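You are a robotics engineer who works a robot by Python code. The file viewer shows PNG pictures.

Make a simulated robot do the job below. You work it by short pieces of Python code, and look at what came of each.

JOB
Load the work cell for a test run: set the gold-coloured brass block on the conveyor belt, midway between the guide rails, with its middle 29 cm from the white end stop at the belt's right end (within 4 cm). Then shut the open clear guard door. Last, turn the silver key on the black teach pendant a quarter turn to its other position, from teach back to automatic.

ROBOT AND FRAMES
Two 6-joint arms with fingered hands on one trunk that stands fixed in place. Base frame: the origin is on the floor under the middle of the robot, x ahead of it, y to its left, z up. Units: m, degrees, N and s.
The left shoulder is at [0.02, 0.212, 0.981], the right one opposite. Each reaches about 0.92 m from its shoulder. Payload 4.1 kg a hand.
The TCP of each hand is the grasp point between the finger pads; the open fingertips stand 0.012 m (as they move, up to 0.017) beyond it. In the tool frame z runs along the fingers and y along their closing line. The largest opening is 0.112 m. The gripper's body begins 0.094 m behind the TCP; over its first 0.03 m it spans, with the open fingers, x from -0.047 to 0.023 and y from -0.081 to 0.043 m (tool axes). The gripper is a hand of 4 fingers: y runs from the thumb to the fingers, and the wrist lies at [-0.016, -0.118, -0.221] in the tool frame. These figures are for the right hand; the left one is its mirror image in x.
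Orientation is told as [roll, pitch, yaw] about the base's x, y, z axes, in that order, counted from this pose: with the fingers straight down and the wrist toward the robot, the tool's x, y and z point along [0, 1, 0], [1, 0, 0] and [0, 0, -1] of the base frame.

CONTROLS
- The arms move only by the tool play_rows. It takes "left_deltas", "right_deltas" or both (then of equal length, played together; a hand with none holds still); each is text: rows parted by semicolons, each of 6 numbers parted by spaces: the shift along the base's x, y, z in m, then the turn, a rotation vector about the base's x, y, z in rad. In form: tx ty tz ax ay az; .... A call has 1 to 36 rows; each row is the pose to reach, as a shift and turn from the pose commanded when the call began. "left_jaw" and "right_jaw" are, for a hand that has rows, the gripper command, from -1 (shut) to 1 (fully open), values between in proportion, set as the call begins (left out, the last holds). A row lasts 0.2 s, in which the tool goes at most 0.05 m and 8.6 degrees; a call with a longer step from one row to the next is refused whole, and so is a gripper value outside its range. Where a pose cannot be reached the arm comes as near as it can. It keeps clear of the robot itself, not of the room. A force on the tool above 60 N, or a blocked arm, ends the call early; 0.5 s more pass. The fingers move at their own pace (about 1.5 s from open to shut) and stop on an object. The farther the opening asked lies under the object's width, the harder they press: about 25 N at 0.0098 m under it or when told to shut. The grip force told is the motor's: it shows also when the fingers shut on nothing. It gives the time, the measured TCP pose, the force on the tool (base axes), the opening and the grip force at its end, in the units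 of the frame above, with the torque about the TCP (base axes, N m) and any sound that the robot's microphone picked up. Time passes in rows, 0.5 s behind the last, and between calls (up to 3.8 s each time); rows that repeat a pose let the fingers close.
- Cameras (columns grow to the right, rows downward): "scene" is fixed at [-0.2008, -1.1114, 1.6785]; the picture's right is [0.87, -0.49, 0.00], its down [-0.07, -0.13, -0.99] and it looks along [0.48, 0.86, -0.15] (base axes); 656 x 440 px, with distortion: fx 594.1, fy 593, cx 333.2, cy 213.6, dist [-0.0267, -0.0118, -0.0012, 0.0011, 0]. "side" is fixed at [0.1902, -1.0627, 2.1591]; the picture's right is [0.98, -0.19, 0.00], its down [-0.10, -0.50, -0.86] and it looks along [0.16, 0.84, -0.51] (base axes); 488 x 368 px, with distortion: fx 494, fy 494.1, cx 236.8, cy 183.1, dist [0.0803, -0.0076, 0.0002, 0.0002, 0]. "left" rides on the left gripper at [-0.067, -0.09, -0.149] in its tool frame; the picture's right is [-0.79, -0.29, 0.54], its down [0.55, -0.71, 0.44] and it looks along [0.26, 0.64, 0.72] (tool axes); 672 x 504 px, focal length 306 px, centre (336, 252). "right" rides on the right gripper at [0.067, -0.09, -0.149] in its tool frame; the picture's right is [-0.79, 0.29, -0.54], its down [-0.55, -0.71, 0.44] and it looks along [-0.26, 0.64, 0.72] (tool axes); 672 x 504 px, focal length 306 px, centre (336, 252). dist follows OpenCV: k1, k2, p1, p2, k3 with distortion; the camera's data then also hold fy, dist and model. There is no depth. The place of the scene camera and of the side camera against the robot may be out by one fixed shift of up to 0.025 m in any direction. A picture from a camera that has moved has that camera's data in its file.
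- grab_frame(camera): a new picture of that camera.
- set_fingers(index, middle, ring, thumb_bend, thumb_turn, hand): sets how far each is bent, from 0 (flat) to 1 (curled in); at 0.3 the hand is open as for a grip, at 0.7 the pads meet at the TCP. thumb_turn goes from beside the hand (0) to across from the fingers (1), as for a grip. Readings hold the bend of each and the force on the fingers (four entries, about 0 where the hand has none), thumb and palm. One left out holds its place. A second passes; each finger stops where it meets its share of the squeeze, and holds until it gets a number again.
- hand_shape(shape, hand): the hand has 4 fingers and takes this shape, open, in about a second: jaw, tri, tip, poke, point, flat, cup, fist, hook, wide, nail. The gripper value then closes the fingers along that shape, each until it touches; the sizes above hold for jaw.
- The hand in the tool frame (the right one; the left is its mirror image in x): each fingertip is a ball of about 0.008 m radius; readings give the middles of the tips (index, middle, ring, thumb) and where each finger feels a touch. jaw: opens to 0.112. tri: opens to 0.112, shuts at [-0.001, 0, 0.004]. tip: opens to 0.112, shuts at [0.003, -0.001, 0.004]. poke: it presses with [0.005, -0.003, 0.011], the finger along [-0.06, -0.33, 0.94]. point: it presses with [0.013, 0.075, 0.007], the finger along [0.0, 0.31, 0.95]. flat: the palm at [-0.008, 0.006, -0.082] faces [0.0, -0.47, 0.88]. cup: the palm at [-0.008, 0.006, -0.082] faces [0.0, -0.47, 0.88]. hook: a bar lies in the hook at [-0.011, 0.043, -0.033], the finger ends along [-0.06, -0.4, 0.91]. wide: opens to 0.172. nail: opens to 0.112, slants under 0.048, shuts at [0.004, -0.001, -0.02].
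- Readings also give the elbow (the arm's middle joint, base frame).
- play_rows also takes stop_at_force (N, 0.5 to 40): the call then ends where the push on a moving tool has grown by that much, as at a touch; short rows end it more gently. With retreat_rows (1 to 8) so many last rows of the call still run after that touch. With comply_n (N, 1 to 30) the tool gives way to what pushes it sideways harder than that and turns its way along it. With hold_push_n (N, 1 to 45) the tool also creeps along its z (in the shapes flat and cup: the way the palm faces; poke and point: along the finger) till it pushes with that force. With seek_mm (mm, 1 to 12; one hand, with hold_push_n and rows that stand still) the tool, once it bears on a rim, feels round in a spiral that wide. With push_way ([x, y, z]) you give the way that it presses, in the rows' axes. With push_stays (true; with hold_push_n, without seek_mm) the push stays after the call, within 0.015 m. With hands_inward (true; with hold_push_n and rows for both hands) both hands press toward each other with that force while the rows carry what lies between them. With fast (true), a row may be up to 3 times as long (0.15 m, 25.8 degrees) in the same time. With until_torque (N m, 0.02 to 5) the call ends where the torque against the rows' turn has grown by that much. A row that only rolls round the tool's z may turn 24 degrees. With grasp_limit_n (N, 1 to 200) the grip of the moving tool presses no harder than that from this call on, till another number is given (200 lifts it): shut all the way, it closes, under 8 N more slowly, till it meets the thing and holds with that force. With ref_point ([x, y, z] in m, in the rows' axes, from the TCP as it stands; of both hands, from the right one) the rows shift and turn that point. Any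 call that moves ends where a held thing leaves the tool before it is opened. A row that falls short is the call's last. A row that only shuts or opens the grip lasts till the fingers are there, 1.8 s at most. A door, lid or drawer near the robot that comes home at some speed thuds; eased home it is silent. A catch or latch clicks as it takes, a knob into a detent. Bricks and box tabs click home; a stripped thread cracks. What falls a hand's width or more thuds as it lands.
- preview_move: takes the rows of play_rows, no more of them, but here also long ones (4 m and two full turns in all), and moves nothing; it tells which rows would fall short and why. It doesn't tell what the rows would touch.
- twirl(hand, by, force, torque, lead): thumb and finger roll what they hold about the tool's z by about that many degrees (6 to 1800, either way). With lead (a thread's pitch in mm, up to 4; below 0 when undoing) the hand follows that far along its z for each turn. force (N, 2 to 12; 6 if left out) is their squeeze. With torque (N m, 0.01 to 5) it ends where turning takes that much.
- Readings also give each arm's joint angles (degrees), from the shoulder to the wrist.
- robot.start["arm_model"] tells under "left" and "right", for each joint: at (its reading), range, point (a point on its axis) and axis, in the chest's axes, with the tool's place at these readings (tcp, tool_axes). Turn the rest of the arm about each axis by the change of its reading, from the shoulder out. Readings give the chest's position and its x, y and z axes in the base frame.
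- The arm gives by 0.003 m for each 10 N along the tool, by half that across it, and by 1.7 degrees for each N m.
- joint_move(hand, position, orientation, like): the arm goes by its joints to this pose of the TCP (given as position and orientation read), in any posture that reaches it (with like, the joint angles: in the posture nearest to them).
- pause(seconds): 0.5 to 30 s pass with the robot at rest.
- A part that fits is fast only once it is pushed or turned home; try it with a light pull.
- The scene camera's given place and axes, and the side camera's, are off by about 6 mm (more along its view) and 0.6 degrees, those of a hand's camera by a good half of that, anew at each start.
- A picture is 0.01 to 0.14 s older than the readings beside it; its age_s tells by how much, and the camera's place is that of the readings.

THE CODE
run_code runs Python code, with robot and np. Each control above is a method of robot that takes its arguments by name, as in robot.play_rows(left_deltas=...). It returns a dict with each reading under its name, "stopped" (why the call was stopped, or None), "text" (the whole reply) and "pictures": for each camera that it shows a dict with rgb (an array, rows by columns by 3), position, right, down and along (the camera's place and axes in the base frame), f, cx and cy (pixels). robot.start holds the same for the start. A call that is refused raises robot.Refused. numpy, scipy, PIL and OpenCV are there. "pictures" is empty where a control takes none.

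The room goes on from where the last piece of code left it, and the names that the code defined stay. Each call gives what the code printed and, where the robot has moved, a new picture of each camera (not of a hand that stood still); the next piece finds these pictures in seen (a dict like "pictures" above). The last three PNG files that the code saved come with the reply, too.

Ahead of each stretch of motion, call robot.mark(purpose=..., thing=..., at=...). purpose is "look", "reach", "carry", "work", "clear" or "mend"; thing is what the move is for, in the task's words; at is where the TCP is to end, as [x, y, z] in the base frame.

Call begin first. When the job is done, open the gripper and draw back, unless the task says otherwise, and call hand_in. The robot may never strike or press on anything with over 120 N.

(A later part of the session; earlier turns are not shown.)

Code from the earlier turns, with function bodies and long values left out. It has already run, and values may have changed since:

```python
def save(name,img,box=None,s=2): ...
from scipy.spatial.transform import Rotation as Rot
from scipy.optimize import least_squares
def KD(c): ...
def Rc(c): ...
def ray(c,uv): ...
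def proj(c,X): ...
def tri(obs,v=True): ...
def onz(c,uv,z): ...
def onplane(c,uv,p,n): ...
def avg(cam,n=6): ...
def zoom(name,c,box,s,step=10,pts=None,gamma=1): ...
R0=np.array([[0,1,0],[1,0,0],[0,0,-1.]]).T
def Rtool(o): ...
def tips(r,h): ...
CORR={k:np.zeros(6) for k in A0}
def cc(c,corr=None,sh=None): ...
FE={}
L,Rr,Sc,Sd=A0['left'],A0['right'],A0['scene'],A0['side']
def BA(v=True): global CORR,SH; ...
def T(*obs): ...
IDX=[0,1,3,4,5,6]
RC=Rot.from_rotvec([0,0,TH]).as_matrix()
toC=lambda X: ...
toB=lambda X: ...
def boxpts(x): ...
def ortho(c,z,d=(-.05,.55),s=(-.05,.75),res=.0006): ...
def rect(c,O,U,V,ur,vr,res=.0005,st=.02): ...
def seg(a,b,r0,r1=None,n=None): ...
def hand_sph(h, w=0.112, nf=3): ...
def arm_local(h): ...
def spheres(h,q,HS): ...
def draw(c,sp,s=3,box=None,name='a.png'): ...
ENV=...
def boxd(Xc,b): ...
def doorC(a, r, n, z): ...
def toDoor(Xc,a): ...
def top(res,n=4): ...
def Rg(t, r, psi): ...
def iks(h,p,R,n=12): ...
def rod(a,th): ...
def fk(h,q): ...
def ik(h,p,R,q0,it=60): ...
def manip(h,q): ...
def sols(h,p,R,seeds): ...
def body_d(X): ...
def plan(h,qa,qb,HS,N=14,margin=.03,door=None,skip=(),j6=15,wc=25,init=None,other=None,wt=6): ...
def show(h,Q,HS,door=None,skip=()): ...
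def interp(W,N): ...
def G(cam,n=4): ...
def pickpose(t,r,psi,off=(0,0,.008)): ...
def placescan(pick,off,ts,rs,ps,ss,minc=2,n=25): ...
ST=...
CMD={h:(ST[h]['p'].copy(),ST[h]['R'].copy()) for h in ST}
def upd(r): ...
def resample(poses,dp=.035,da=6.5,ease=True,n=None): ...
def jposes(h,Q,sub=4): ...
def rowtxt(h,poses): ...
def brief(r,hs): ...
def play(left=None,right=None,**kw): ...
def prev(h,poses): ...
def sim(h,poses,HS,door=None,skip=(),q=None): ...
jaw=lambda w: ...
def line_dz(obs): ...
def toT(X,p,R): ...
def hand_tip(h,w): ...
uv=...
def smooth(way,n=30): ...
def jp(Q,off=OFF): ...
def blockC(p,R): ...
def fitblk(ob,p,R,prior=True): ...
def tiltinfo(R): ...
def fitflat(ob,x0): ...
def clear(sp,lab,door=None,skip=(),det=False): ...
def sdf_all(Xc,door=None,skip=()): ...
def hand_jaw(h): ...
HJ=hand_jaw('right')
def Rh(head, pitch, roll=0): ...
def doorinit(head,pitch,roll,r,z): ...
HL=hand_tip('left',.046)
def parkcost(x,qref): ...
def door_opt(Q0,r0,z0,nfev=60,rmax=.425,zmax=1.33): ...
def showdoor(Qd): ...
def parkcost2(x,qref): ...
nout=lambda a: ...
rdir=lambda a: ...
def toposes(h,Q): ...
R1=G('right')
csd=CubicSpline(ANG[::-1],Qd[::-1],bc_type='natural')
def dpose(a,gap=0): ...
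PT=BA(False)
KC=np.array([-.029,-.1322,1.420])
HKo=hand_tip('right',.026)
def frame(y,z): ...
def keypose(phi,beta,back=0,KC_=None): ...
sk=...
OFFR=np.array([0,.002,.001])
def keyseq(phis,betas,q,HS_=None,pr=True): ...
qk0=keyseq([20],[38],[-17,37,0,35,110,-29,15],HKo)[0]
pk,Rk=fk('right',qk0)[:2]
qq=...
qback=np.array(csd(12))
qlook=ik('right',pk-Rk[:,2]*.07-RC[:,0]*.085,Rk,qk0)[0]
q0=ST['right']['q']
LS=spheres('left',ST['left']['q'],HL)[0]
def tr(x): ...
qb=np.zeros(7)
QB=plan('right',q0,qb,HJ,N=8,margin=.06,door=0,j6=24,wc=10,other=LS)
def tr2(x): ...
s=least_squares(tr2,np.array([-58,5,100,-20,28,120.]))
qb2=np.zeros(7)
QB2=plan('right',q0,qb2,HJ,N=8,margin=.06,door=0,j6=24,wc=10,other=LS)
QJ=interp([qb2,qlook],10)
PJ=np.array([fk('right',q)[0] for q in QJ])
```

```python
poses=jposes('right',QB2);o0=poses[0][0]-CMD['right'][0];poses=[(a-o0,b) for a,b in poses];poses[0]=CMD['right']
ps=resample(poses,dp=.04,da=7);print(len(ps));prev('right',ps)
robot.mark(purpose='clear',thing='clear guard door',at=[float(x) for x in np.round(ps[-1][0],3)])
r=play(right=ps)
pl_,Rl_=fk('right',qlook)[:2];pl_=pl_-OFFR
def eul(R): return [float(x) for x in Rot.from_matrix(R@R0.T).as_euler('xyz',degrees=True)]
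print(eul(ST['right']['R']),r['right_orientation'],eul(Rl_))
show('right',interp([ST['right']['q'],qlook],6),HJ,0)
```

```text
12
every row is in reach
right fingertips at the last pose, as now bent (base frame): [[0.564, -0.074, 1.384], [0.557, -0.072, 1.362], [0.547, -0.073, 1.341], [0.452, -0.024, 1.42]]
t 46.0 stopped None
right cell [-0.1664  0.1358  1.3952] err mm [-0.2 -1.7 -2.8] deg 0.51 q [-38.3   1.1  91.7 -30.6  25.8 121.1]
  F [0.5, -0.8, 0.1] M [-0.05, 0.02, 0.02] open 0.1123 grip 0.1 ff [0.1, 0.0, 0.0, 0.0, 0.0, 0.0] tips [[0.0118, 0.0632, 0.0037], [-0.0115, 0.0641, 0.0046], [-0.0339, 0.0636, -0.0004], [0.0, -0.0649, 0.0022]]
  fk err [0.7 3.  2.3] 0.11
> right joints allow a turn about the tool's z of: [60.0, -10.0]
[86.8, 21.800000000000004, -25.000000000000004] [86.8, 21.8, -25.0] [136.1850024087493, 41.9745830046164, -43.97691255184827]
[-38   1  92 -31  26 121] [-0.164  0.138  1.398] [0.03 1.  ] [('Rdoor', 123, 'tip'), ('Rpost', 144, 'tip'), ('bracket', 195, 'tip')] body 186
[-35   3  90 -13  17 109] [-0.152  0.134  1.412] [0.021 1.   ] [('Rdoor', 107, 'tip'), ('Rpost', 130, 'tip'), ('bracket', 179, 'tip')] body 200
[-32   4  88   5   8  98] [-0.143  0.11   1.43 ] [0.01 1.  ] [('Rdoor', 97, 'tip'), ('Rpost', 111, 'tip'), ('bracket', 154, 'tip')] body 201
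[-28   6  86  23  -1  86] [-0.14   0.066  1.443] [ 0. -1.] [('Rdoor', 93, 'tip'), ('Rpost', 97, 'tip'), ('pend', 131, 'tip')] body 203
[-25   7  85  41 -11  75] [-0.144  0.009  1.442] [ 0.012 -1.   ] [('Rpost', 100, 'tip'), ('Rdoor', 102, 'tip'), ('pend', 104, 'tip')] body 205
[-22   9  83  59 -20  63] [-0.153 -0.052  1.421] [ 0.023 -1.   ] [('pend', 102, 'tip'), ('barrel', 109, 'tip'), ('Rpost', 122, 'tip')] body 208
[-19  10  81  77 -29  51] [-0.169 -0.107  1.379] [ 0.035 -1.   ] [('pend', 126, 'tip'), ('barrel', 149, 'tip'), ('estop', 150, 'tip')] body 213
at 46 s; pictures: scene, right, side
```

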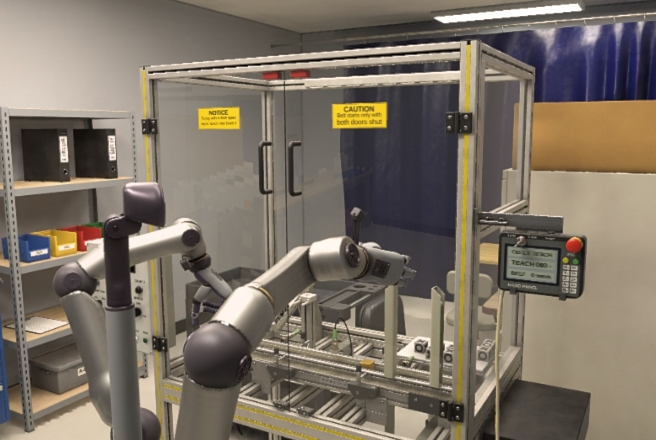

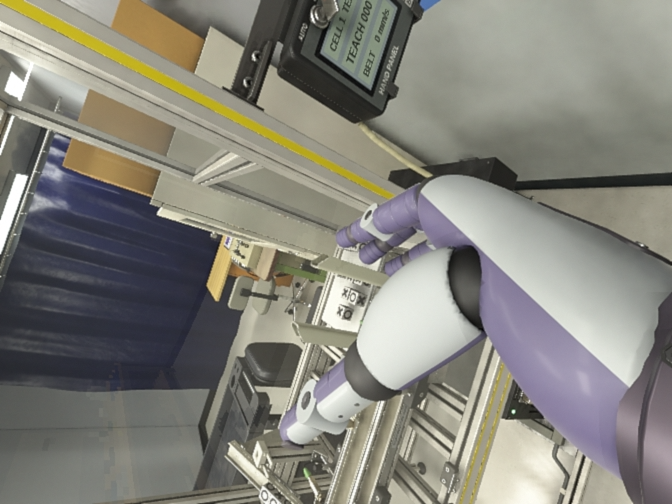

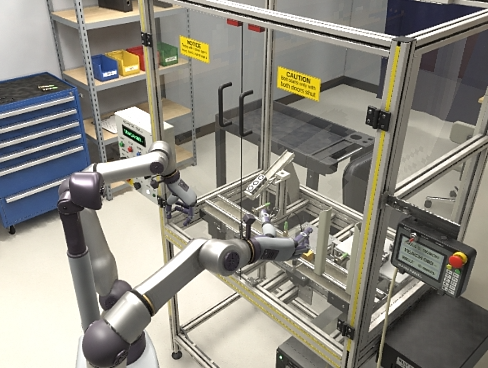

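```python
R4=G('right')
robot.mark(purpose='reach',thing='silver key on the teach pendant',at=[float(x) for x in np.round(pk-OFFR,3)])
r=robot.joint_move(hand='right',position=[float(x) for x in pl_],orientation=eul(Rl_),like=[float(x) for x in qlook])
upd(r);CMD['right']=(pl_.copy(),Rl_.copy());brief(r,['right'])
r=robot.hand_shape(shape='tip',hand='right');upd(r);brief(r,['right'])
R5_=G('right')
zoom('a.png',cc(R4),(290,0,360,60),14,step=10)
uv=proj(cc(R5_),toB(KC))[0];print(uv)
zoom('b.png',cc(R5_),(int(uv[0])-45,int(uv[1])-45,int(uv[0])+45,int(uv[1])+45),12,step=10,pts=[toB(KC)])
```

```text
Traceback (most recent call last):
  File "code66", line 4, in <module>
    r=robot.joint_move(hand='right',position=[float(x) for x in pl_],orientation=eul(Rl_),like=[float(x) for x in qlook])
Refused: it found no way there; nothing moved
at 46 s; pictures: scene, side
```

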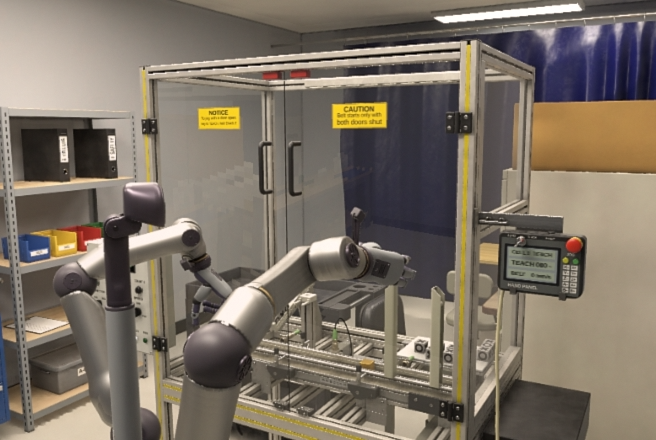

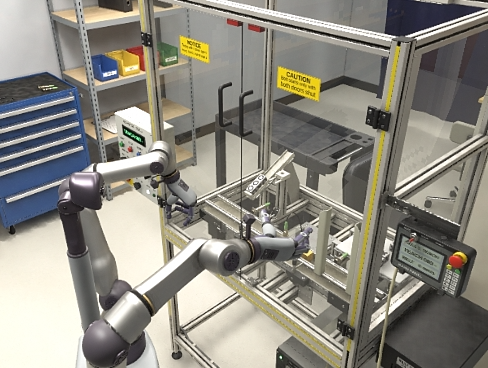

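```python
QJ=interp([ST['right']['q'],qlook],10)
poses=[(a-OFFR,b) for a,b in jposes('right',QJ)];poses[0]=CMD['right']
ps=resample(poses,dp=.03,da=6);print(len(ps));prev('right',ps)
print('--- direct');prev('right',[(pl_,Rl_)])
print('--- on to the key and turn')
pkk=[keypose(phi,b) for phi,b in zip(np.linspace(20,112,8),np.interp(np.linspace(20,112,8),[20,60,112],[38,38,21]))]
prev('right',ps+pkk)
print(sols('right',pl_+OFFR,Rl_,sk+[[-20,10,0,80,-100,30,-130],[-20,10,0,80,-100,30,170]]))
zoom('a.png',cc(R4),(290,0,360,60),14,step=10)
```

```text
16
every row is in reach
right fingertips at the last pose, as now bent (base frame): [[0.667, -0.303, 1.342], [0.672, -0.284, 1.33], [0.672, -0.266, 1.316], [0.599, -0.228, 1.42]]
--- direct
right hand would fall short: row 1 (row 1: joint 6 at its end (1 is at the shoulder); short by 0.185 m and 49.0 degrees; another posture of the arm reaches the last pose)
right fingertips at the last pose, as now bent (base frame): [[0.667, -0.303, 1.342], [0.672, -0.284, 1.33], [0.672, -0.266, 1.316], [0.599, -0.228, 1.42]]
--- on to the key and turn
every row is in reach
right fingertips at the last pose, as now bent (base frame): [[0.786, -0.237, 1.471], [0.802, -0.246, 1.456], [0.814, -0.258, 1.44], [0.738, -0.176, 1.37]]
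[array([-18.6893,  10.2978,   0.    ,  80.9639,  77.1211, -28.6549,  51.2293]), array([  -9.0299,    8.5339,    0.    ,  102.7907, -143.6346,   31.8993,  -84.3858])]
at 46 s; pictures: scene, side, a.png
```

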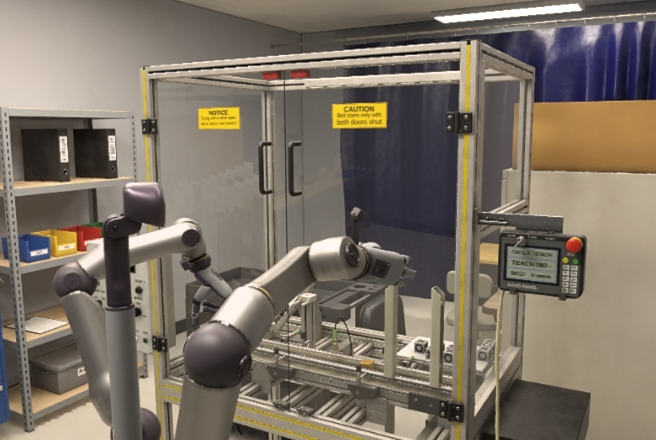

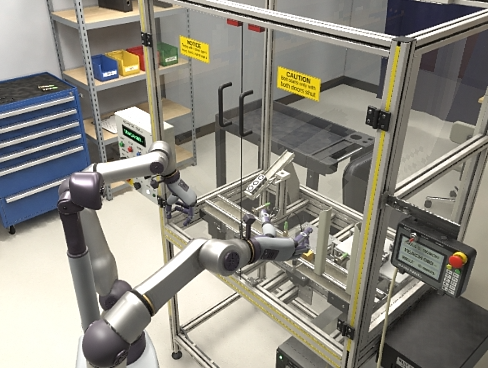

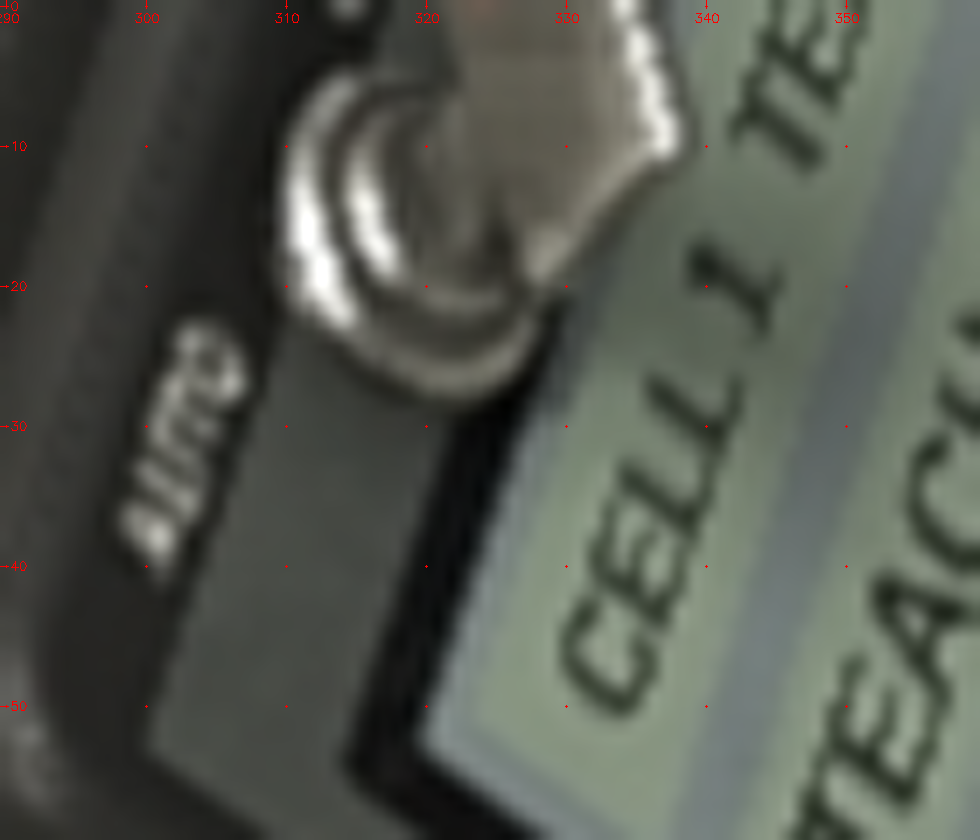

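```python
robot.mark(purpose='reach',thing='silver key on the teach pendant',at=[float(x) for x in np.round(pk-OFFR,3)])
r=play(right=ps)
print(manip('right',ST['right']['q']))
```

```text
t 49.6 stopped None
right cell [-0.1711 -0.1084  1.3762] err mm [-0.8 -0.8 -1.6] deg 0.37 q [-18.2  10.3  80.7  77.2 -27.8  50.7]
  F [0.4, -0.1, 0.8] M [-0.01, -0.01, 0.03] open 0.1123 grip 0.1 ff [0.0, 0.0, 0.1, 0.0, 0.0, 0.1] tips [[0.0118, 0.0632, 0.0037], [-0.0115, 0.0641, 0.0046], [-0.0339, 0.0636, -0.0004], [0.0, -0.0649, 0.0022]]
  fk err [2.  1.2 3.3] 0.16
> right joints allow a turn about the tool's z of: [10.0, -300.0]
(np.float64(0.033637640186754435), np.float64(-1.0))
at 50 s; pictures: scene, right, side
```

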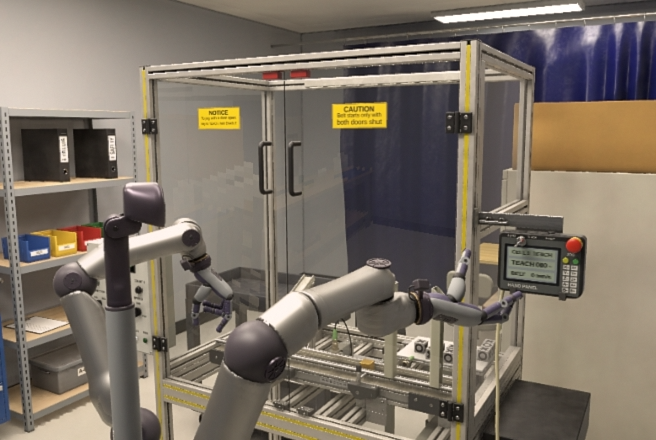

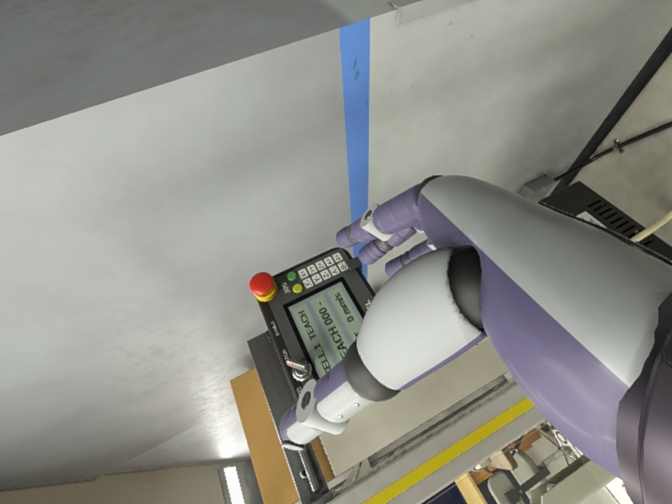

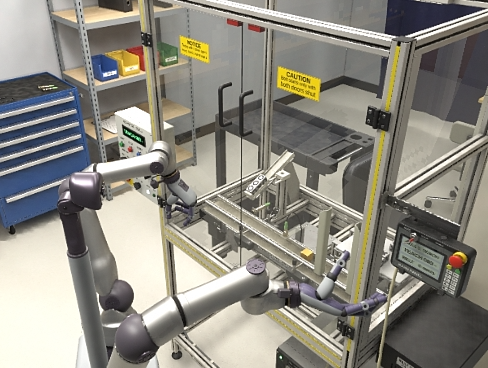

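```python
r=robot.hand_shape(shape='tip',hand='right');upd(r);brief(r,['right'])
R5_=G('right',8)
uv=proj(cc(R5_),toB(KC))[0];print(uv)
zoom('a.png',cc(R5_),(270,340,325,395),20,step=5,pts=[toB(KC)])
zoom('b.png',cc(R5_),(240,240,380,390),8,step=10,pts=[PT[k] for k in('estop','yel','grn','scrTL','scrTR','scrBR','scrBL')])
```

```text
t 50.5 stopped None
right cell [-0.1711 -0.108   1.3766] err mm [-1.  -0.4 -1.2] deg 0.57 q [-18.2  10.3  80.7  77.3 -27.8  50.7]
  F [0.6, 0.8, 0.1] M [0.02, 0.04, -0.05] open 0.1079 grip 0.0 ff [0.0, 0.0, 0.0, 0.0, 0.1, 0.0] tips [[0.0118, 0.0619, 0.0043], [-0.0103, -0.0116, -0.0291], [-0.0272, -0.0185, -0.0381], [0.0, -0.0649, 0.0022]]
  fk err [2.2 0.8 2.7] 0.15
[297.7006 366.539 ]
at 51 s; pictures: scene, right, side, a.png, b.png
```

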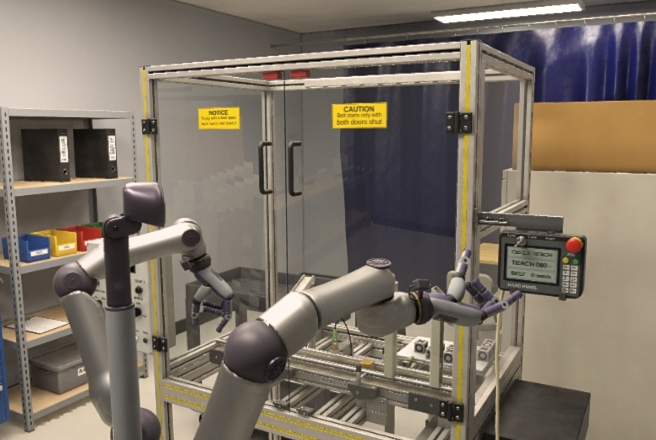

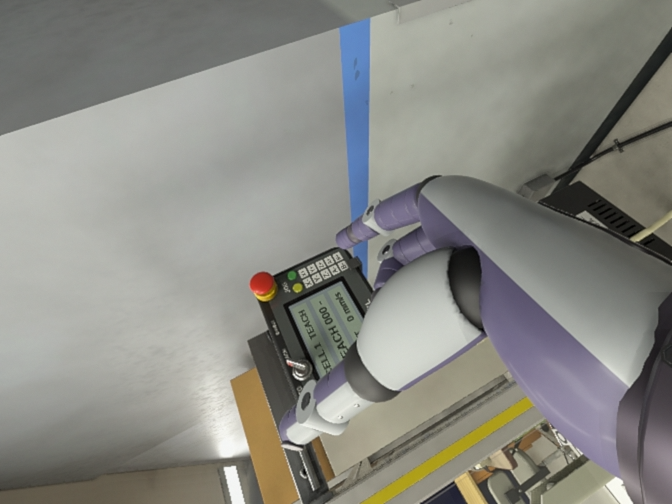

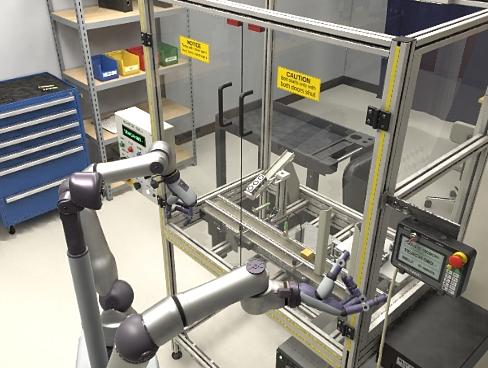

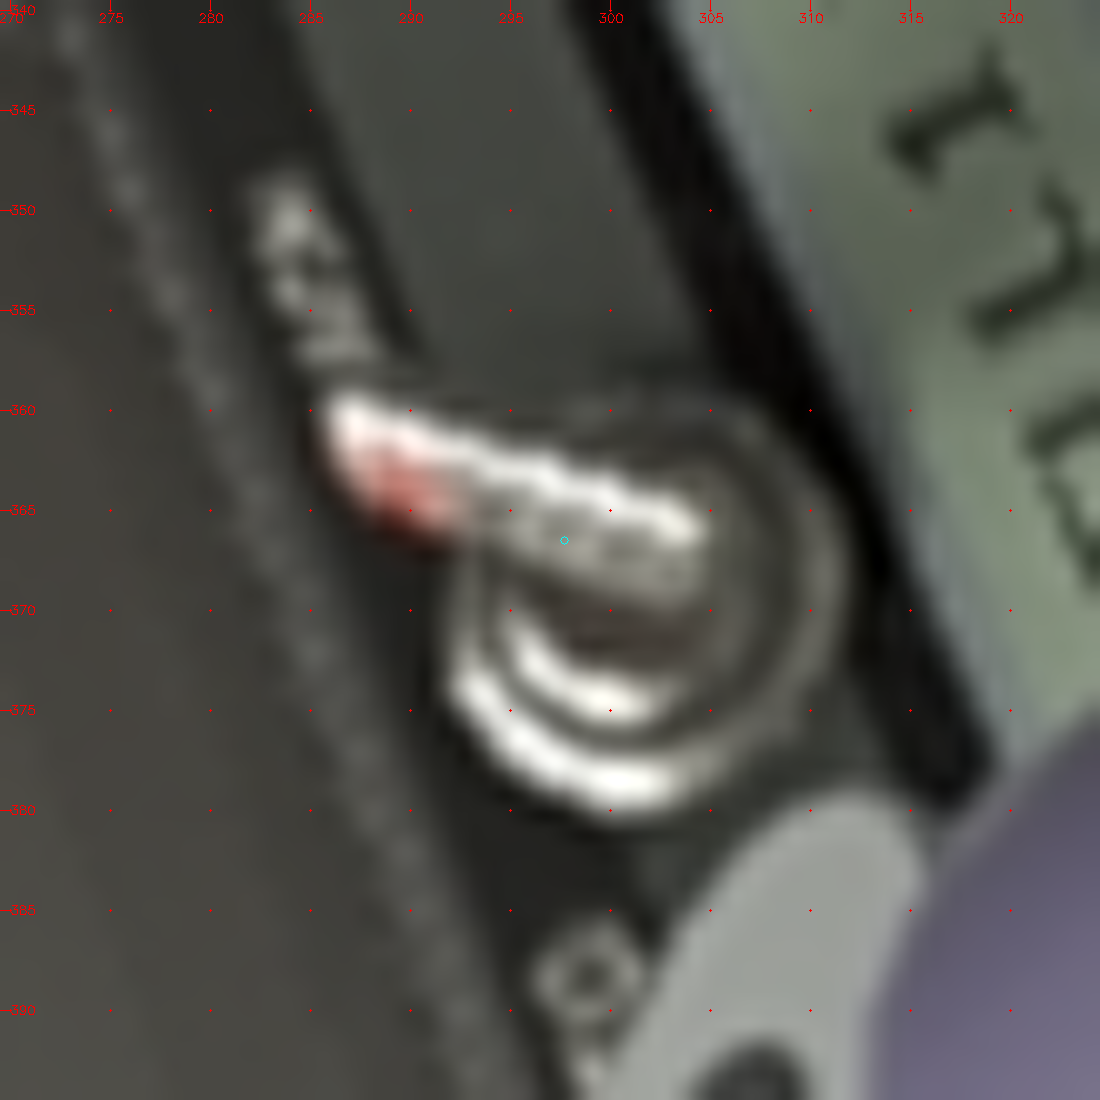

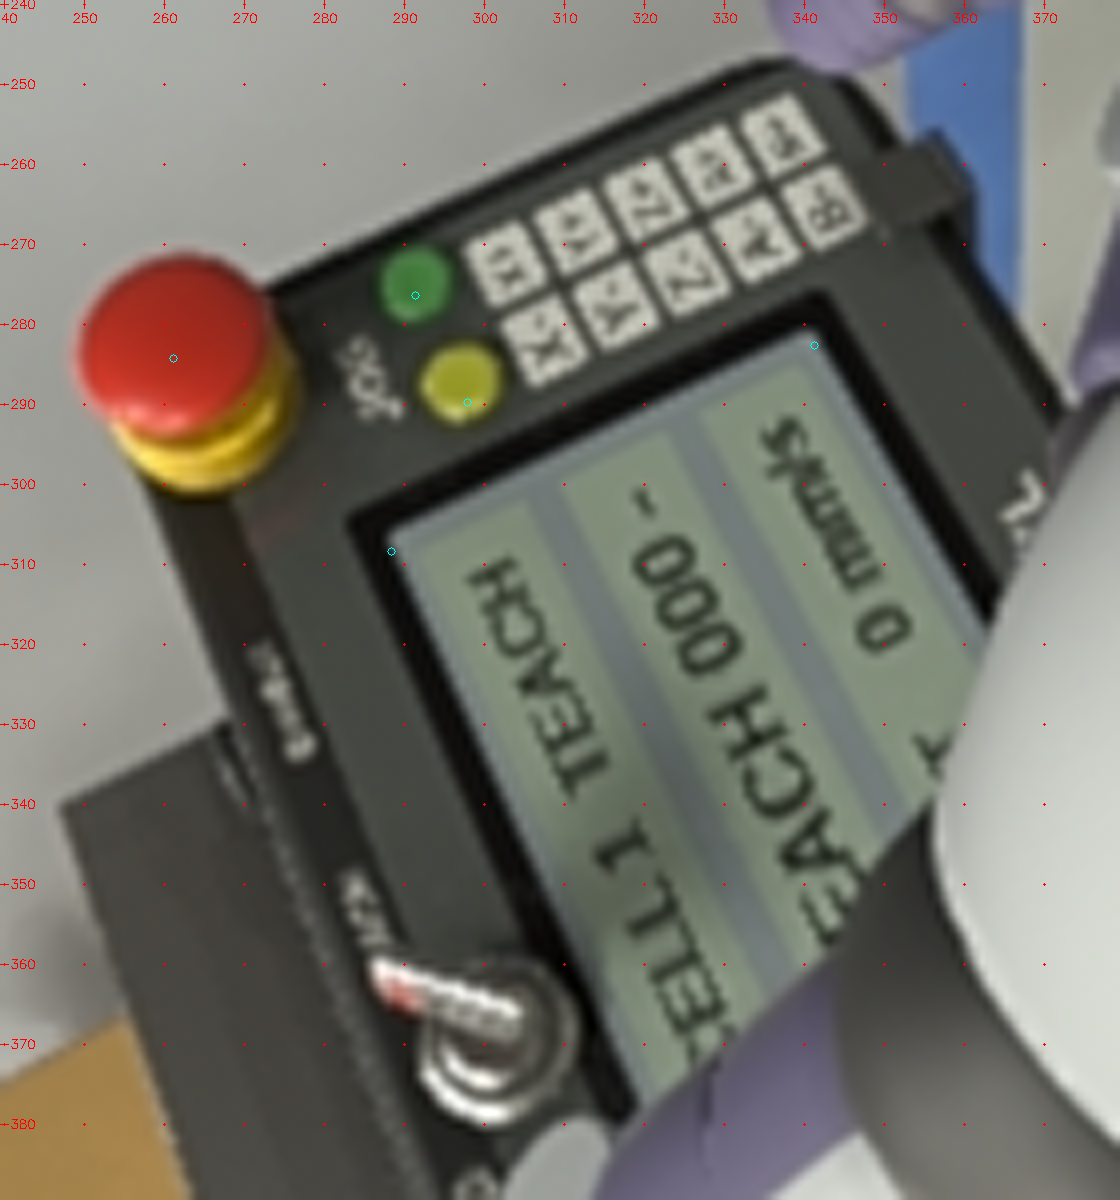

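```python
FE['yel'].append((R5_,(297.2,287.3)));FE['grn'].append((R5_,(291.4,275)));FE['scrTR'].append((R5_,(287.8,306.3)));FE['scrBR'].append((R5_,(340.5,280.5)))
FE['scrTL'].append((R4,(319.3,52.7)))
FE['barrel']=[(R1,(242.5,176)),(Sc,(520.7,240.7)),(Sd,(413.7,236.8)),(R4,(320,16.3)),(R5_,(301.7,369.7))]
FE['keyLL']=[(R4,(337,10.3)),(R5_,(304,365.8)),(R1,(243,184))]
PT=BA(False)
for k in('yel','grn','scrTL','scrTR','scrBR','scrBL','barrel','keyLL'): print(k,toC(PT[k]),[np.round(proj(cc(c),PT[k])[0]-uv,1) for c,uv in FE[k]])
print(CORR['right'])
Kb=toC(PT['barrel']);Kl=toC(PT['keyLL'])
print('outer UR',toC(onplane(cc(R5_),(286.7,360),PT['keyLL'],RC[:,0])))
nb=RC@np.array([0,1,1.])/2**.5
print('inner LL',toC(onplane(cc(R4),(328,19.3),PT['keyLL'],nb)))
tp=tips(r,'right');zoom('a.png',cc(R5_),(325,215,375,260),16,step=5,pts=tp[:1]);print(proj(cc(R5_),tp))
zoom('b.png',cc(R5_),(270,395,330,455),14,step=5,pts=tp[3:])
```

```text
yel [-0.0098 -0.2258  1.386 ] [array([ 0.1, -0. ]), array([0. , 0.3]), array([0.1, 0.1]), array([-0.1,  0.2])]
grn [-0.0107 -0.2457  1.3859] [array([0., 0.]), array([ 0.1, -0.2]), array([0.2, 0.3]), array([-0.2, -0. ])]
scrTL [-0.0054 -0.102   1.4054] [array([ 0.1, -0. ]), array([-0.2, -0. ]), array([0.1, 0. ]), array([-0.1, -0. ])]
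scrTR [-0.0069 -0.2091  1.406 ] [array([-0.2,  0.1]), array([0.1, 0.1]), array([ 0.1, -0.1]), array([-0.1,  0.1])]
scrBR [-0.0079 -0.209   1.3332] [array([0.1, 0. ]), array([-0. ,  0.2]), array([-0.1,  0.1]), array([-0. ,  0.1])]
scrBL [-0.0056 -0.1021  1.3327] [array([ 0.1, -0.1]), array([-0.3, -0.2]), array([ 0.3, -0.1])]
barrel [-0.0101 -0.1319  1.419 ] [array([0.5, 0.2]), array([-0.3,  0.3]), array([-0.4, -0. ]), array([-0.7, -0.2]), array([ 0. , -0.3])]
keyLL [-0.041  -0.1252  1.4131] [array([-0.1, -0.3]), array([0.3, 0.2]), array([0.2, 0. ])]
[-0.0015 -0.0004 -0.0083 -0.0005 -0.0078  0.0079]
outer UR [-0.041  -0.1387  1.4267]
inner LL [-0.0232 -0.1253  1.4132]
[[341.5704 240.272 ]
 [370.6621 327.7238]
 [403.2918 350.8021]
 [292.0989 427.3524]]
at 51 s; pictures: a.png, b.png
```

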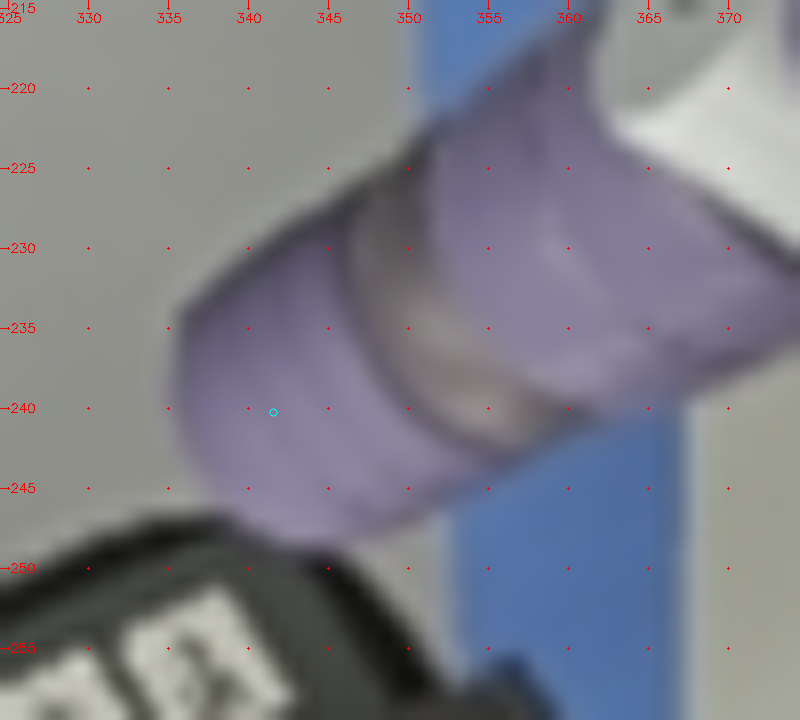

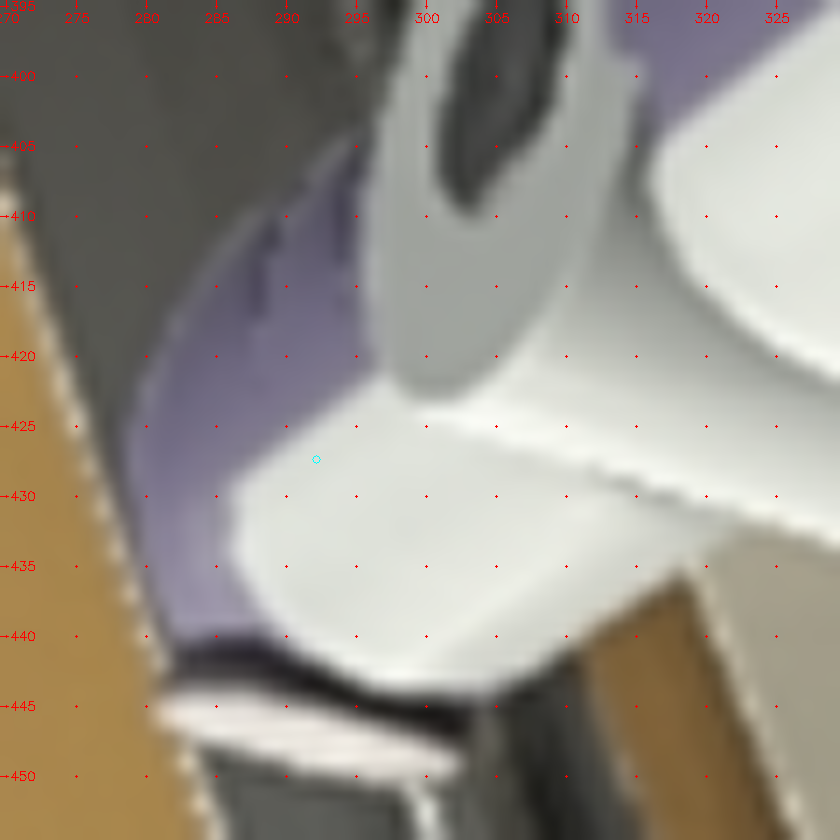

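```python
KC=np.array([-.0315,-.132,1.4198]);OFFR=np.array([.002,.001,.003])
ENV['pend'][0]=-.008;ENV['barrel'][0]=-.016;ENV['estop'][0]=-.036
pg,Rgk=keypose(20,38)
ppre=pg-Rgk[:,2]*.016-RC[:,0]*.016
way=[CMD['right'],(ppre,Rgk)]
ps=resample(smooth([CMD['right'],((CMD['right'][0]+ppre)/2,Rgk),(ppre,Rgk)]),dp=.017,da=4);print(len(ps))
sim('right',ps,hand_tip('right',.06),0);prev('right',ps+[(pg,Rgk)])
r=play(right=ps,right_jaw=jaw(.026))
R6_=G('right',8);Sd14=G('side',6);Sc14=G('scene',6)
def bow(K,ang=0,w=.0105,h=.009):
    u=Rot.from_rotvec([-np.radians(ang),0,0]).apply(np.array([0,-1,1.])/2**.5)
    return toB(np.array([K+a*w*u+np.array([b*h,0,0]) for a in(-1,1) for b in(-1,1)]))
zoom('a.png',cc(R6_),(270,260,400,390),9,step=10,pts=np.r_[bow(KC),tips(r,'right')[[0,3]]])
```

```text
9
[-18  11  80  78 -28  51] [-0.165 -0.109  1.379] [ 0.034 -1.   ] [('barrel', 143, 'tip'), ('pend', 144, 'tip'), ('estop', 146, 'tip')] body 213
[-18  13  77  80 -28  48] [-0.153 -0.111  1.382] [ 0.034 -1.   ] [('barrel', 132, 'tip'), ('pend', 132, 'tip'), ('estop', 135, 'tip')] body 214
[-18  15  73  82 -28  45] [-0.138 -0.113  1.386] [ 0.034 -1.   ] [('barrel', 116, 'tip'), ('pend', 117, 'tip'), ('estop', 121, 'tip')] body 215
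[-18  18  69  86 -27  42] [-0.123 -0.115  1.39 ] [ 0.034 -1.   ] [('barrel', 101, 'tip'), ('pend', 102, 'tip'), ('estop', 107, 'tip')] body 216
[-18  20  64  89 -27  38] [-0.108 -0.117  1.394] [ 0.034 -1.   ] [('barrel', 85, 'tip'), ('pend', 87, 'tip'), ('estop', 94, 'tip')] body 219
[-18  23  60  93 -27  33] [-0.093 -0.12   1.398] [ 0.034 -1.   ] [('barrel', 70, 'tip'), ('pend', 72, 'tip'), ('estop', 82, 'tip')] body 221
[-18  26  55  97 -27  29] [-0.078 -0.122  1.402] [ 0.034 -1.   ] [('barrel', 55, 'tip'), ('pend', 56, 'tip'), ('estop', 71, 'tip')] body 224
[-17  28  51 101 -27  25] [-0.066 -0.124  1.405] [ 0.034 -1.   ] [('barrel', 44, 'tip'), ('pend', 45, 'tip'), ('estop', 64, 'tip')] body 227
[-17  29  49 102 -27  23] [-0.061 -0.124  1.407] [ 0.034 -1.   ] [('barrel', 40, 'tip'), ('pend', 40, 'tip'), ('estop', 62, 'tip')] body 229
every row is in reach
right fingertips at the last pose, as now bent (base frame): [[0.794, -0.247, 1.381], [0.731, -0.195, 1.4], [0.723, -0.18, 1.392], [0.727, -0.172, 1.457]]
t 52.8 stopped None
right cell [-0.061  -0.1238  1.4057] err mm [-0.3  0.6 -0.9] deg 0.57 q [-17.   29.6  48.  103.8 -26.7  21.2]
  F [0.3, 0.4, 0.6] M [-0.01, 0.02, 0.03] open 0.0266 grip 0.2 ff [0.1, 0.0, 0.1, 0.1, 0.0, 0.0] tips [[0.0076, 0.0201, 0.004], [-0.0103, -0.0159, -0.0351], [-0.0272, -0.0216, -0.045], [-0.0002, -0.0212, 0.0038]]
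  fk err [1.9 0.5 2.9] 0.18
> right joints allow a turn about the tool's z of: [10.0, -310.0]
at 53 s; pictures: scene, right, side, a.png
```

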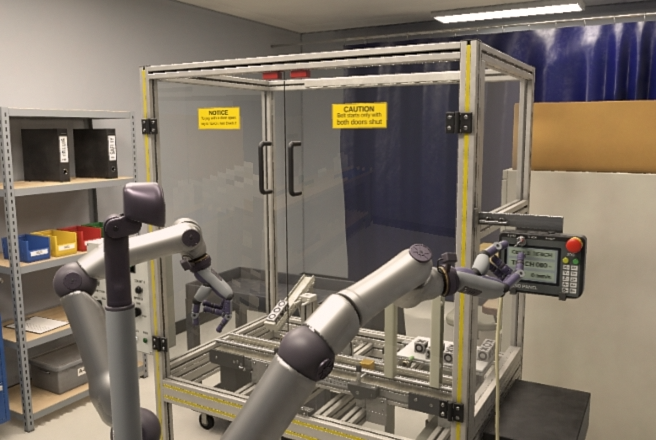

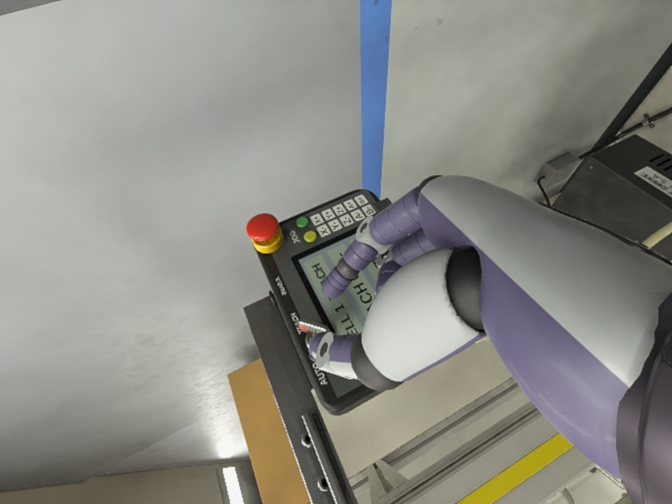

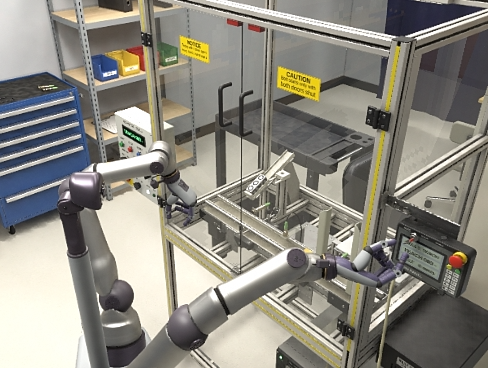

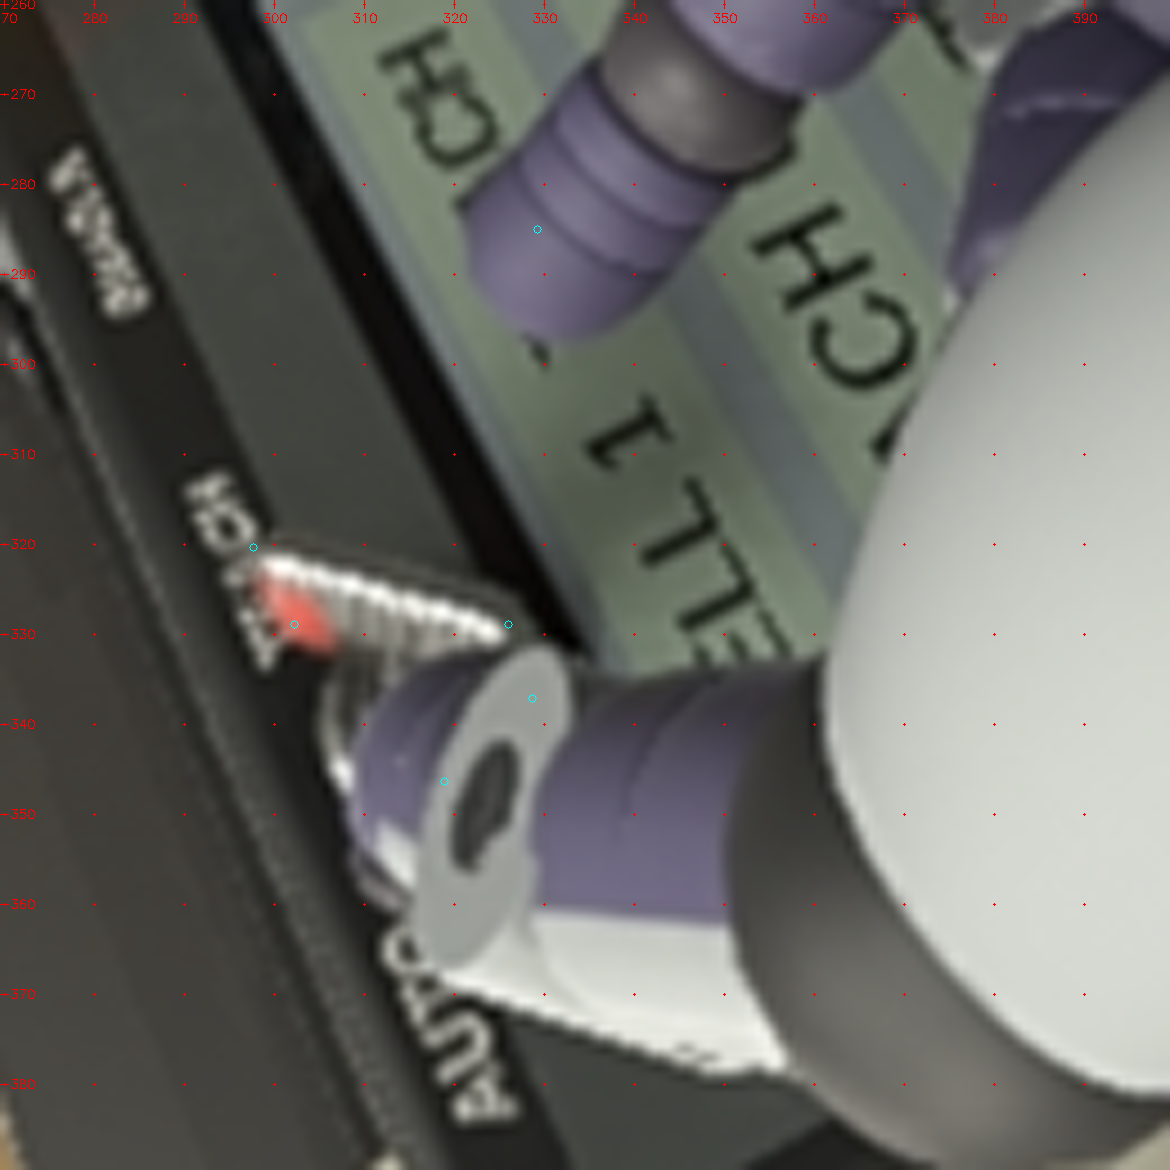

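```python
pts=np.r_[bow(KC),tips(r,'right')[[0,3]]]
zoom('a.png',cc(Sd14),(378,222,425,272),22,step=5,pts=pts)
zoom('b.png',cc(Sc14),(490,225,540,275),20,step=5,pts=pts)
```

```text
at 53 s; pictures: a.png, b.png
```

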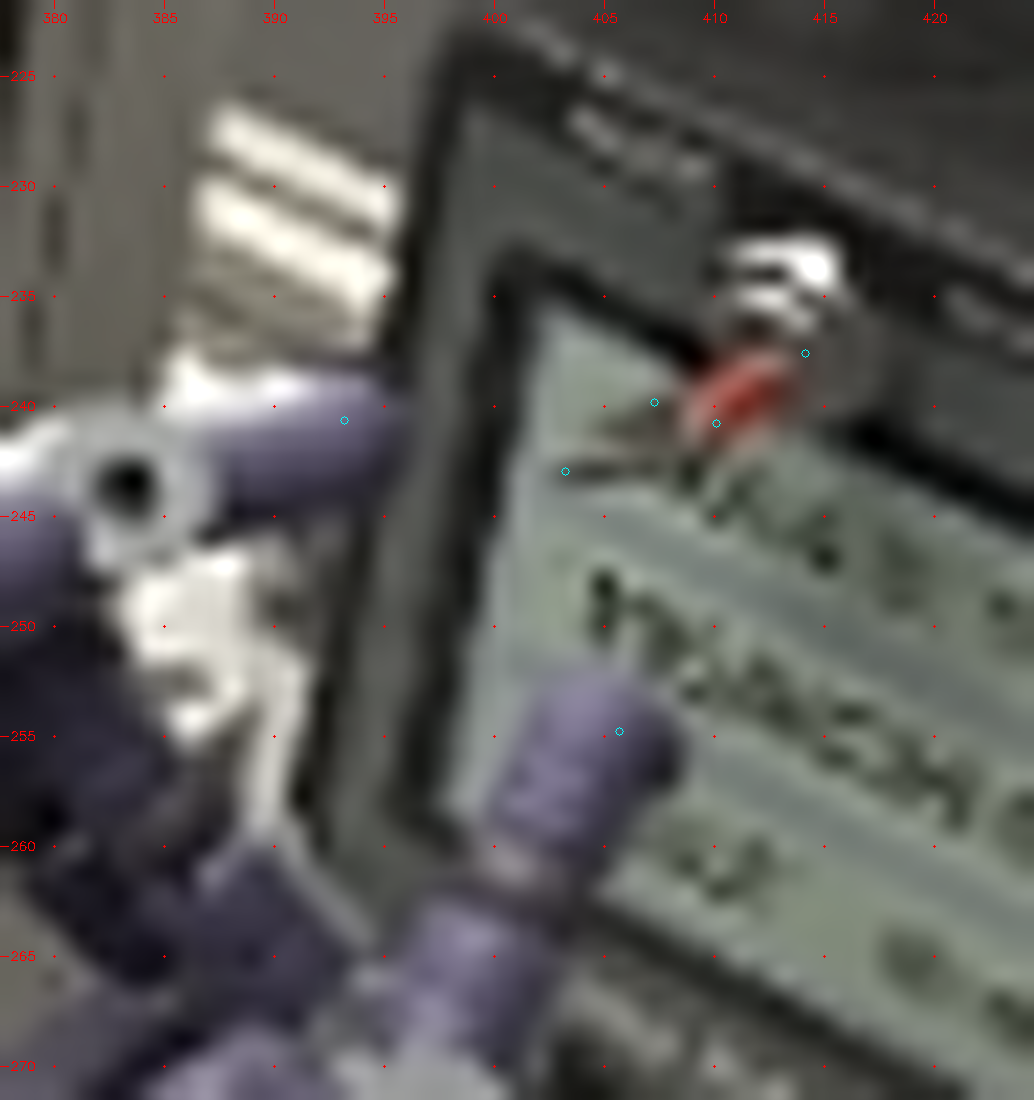

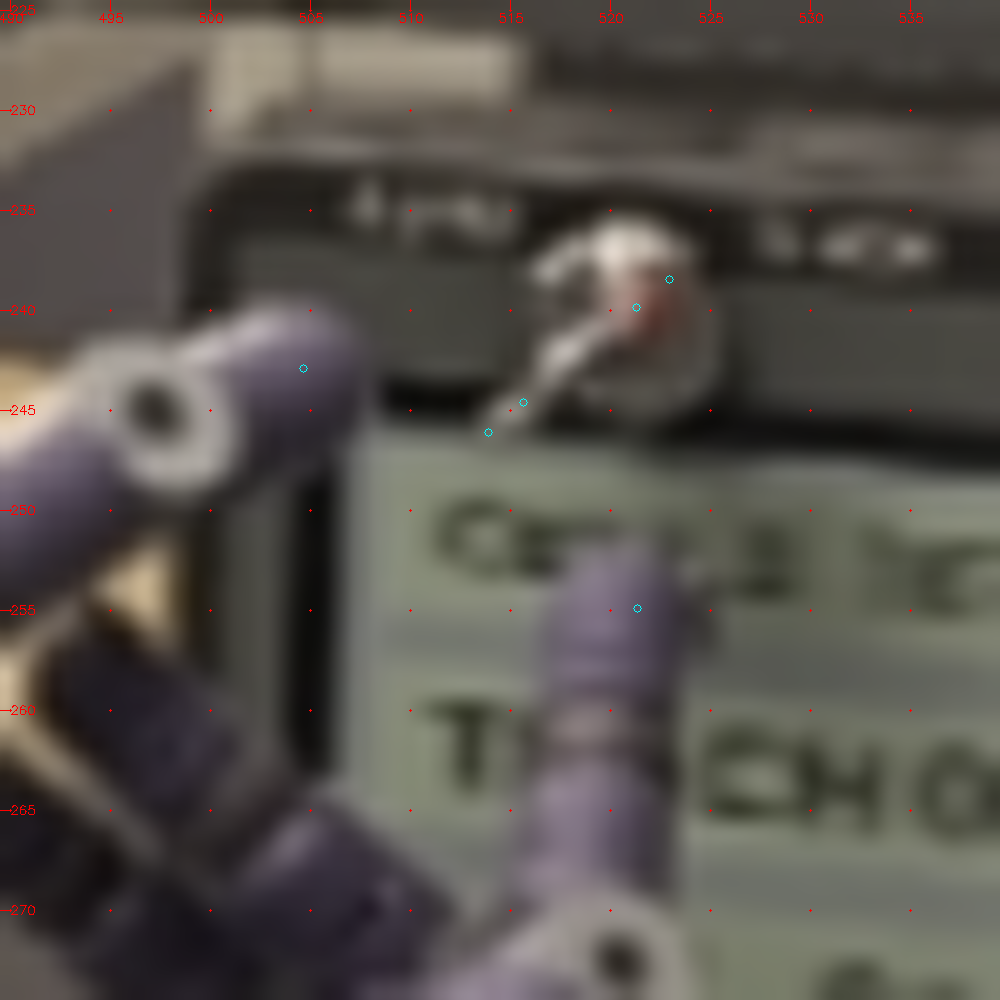

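```python
pg,Rgk=keypose(20,38)
pg=pg+np.array([0,0,.0007])
ps=resample([CMD['right'],(pg-RC[:,0]*.012-Rgk[:,2]*.003,Rgk),(pg,Rgk)],dp=.008,da=4)
r=play(right=ps,stop_at_force=4)
print('tips rel key',toC(tips(r,'right'))[[0,3]]-KC)
R7_=G('right',6)
zoom('a.png',cc(R7_),(270,260,400,390),8,step=10,pts=np.r_[bow(KC),tips(r,'right')[[0,3]]])
```

```text
t 54.6 stopped None
right cell [-0.032  -0.1286  1.4138] err mm [-0.   0.8 -2.1] deg 0.31 q [-16.3  36.8  34.8 115.3 -28.1   8.3]
  F [0.3, 0.2, 0.6] M [-0.01, 0.01, -0.02] open 0.0277 grip 0.1 ff [0.1, 0.0, 0.0, 0.0, 0.0, 0.1] tips [[0.0076, 0.0201, 0.004], [-0.0103, -0.0159, -0.0351], [-0.0272, -0.0216, -0.045], [0.0003, -0.0232, 0.0031]]
  fk err [2.1 1.  2.9] 0.27
> right joints allow a turn about the tool's z of: [20.0, -150.0]
tips rel key [[ 0.0018 -0.0171 -0.0133]
 [-0.0023  0.0191  0.0113]]
at 55 s; pictures: scene, right, side, a.png
```

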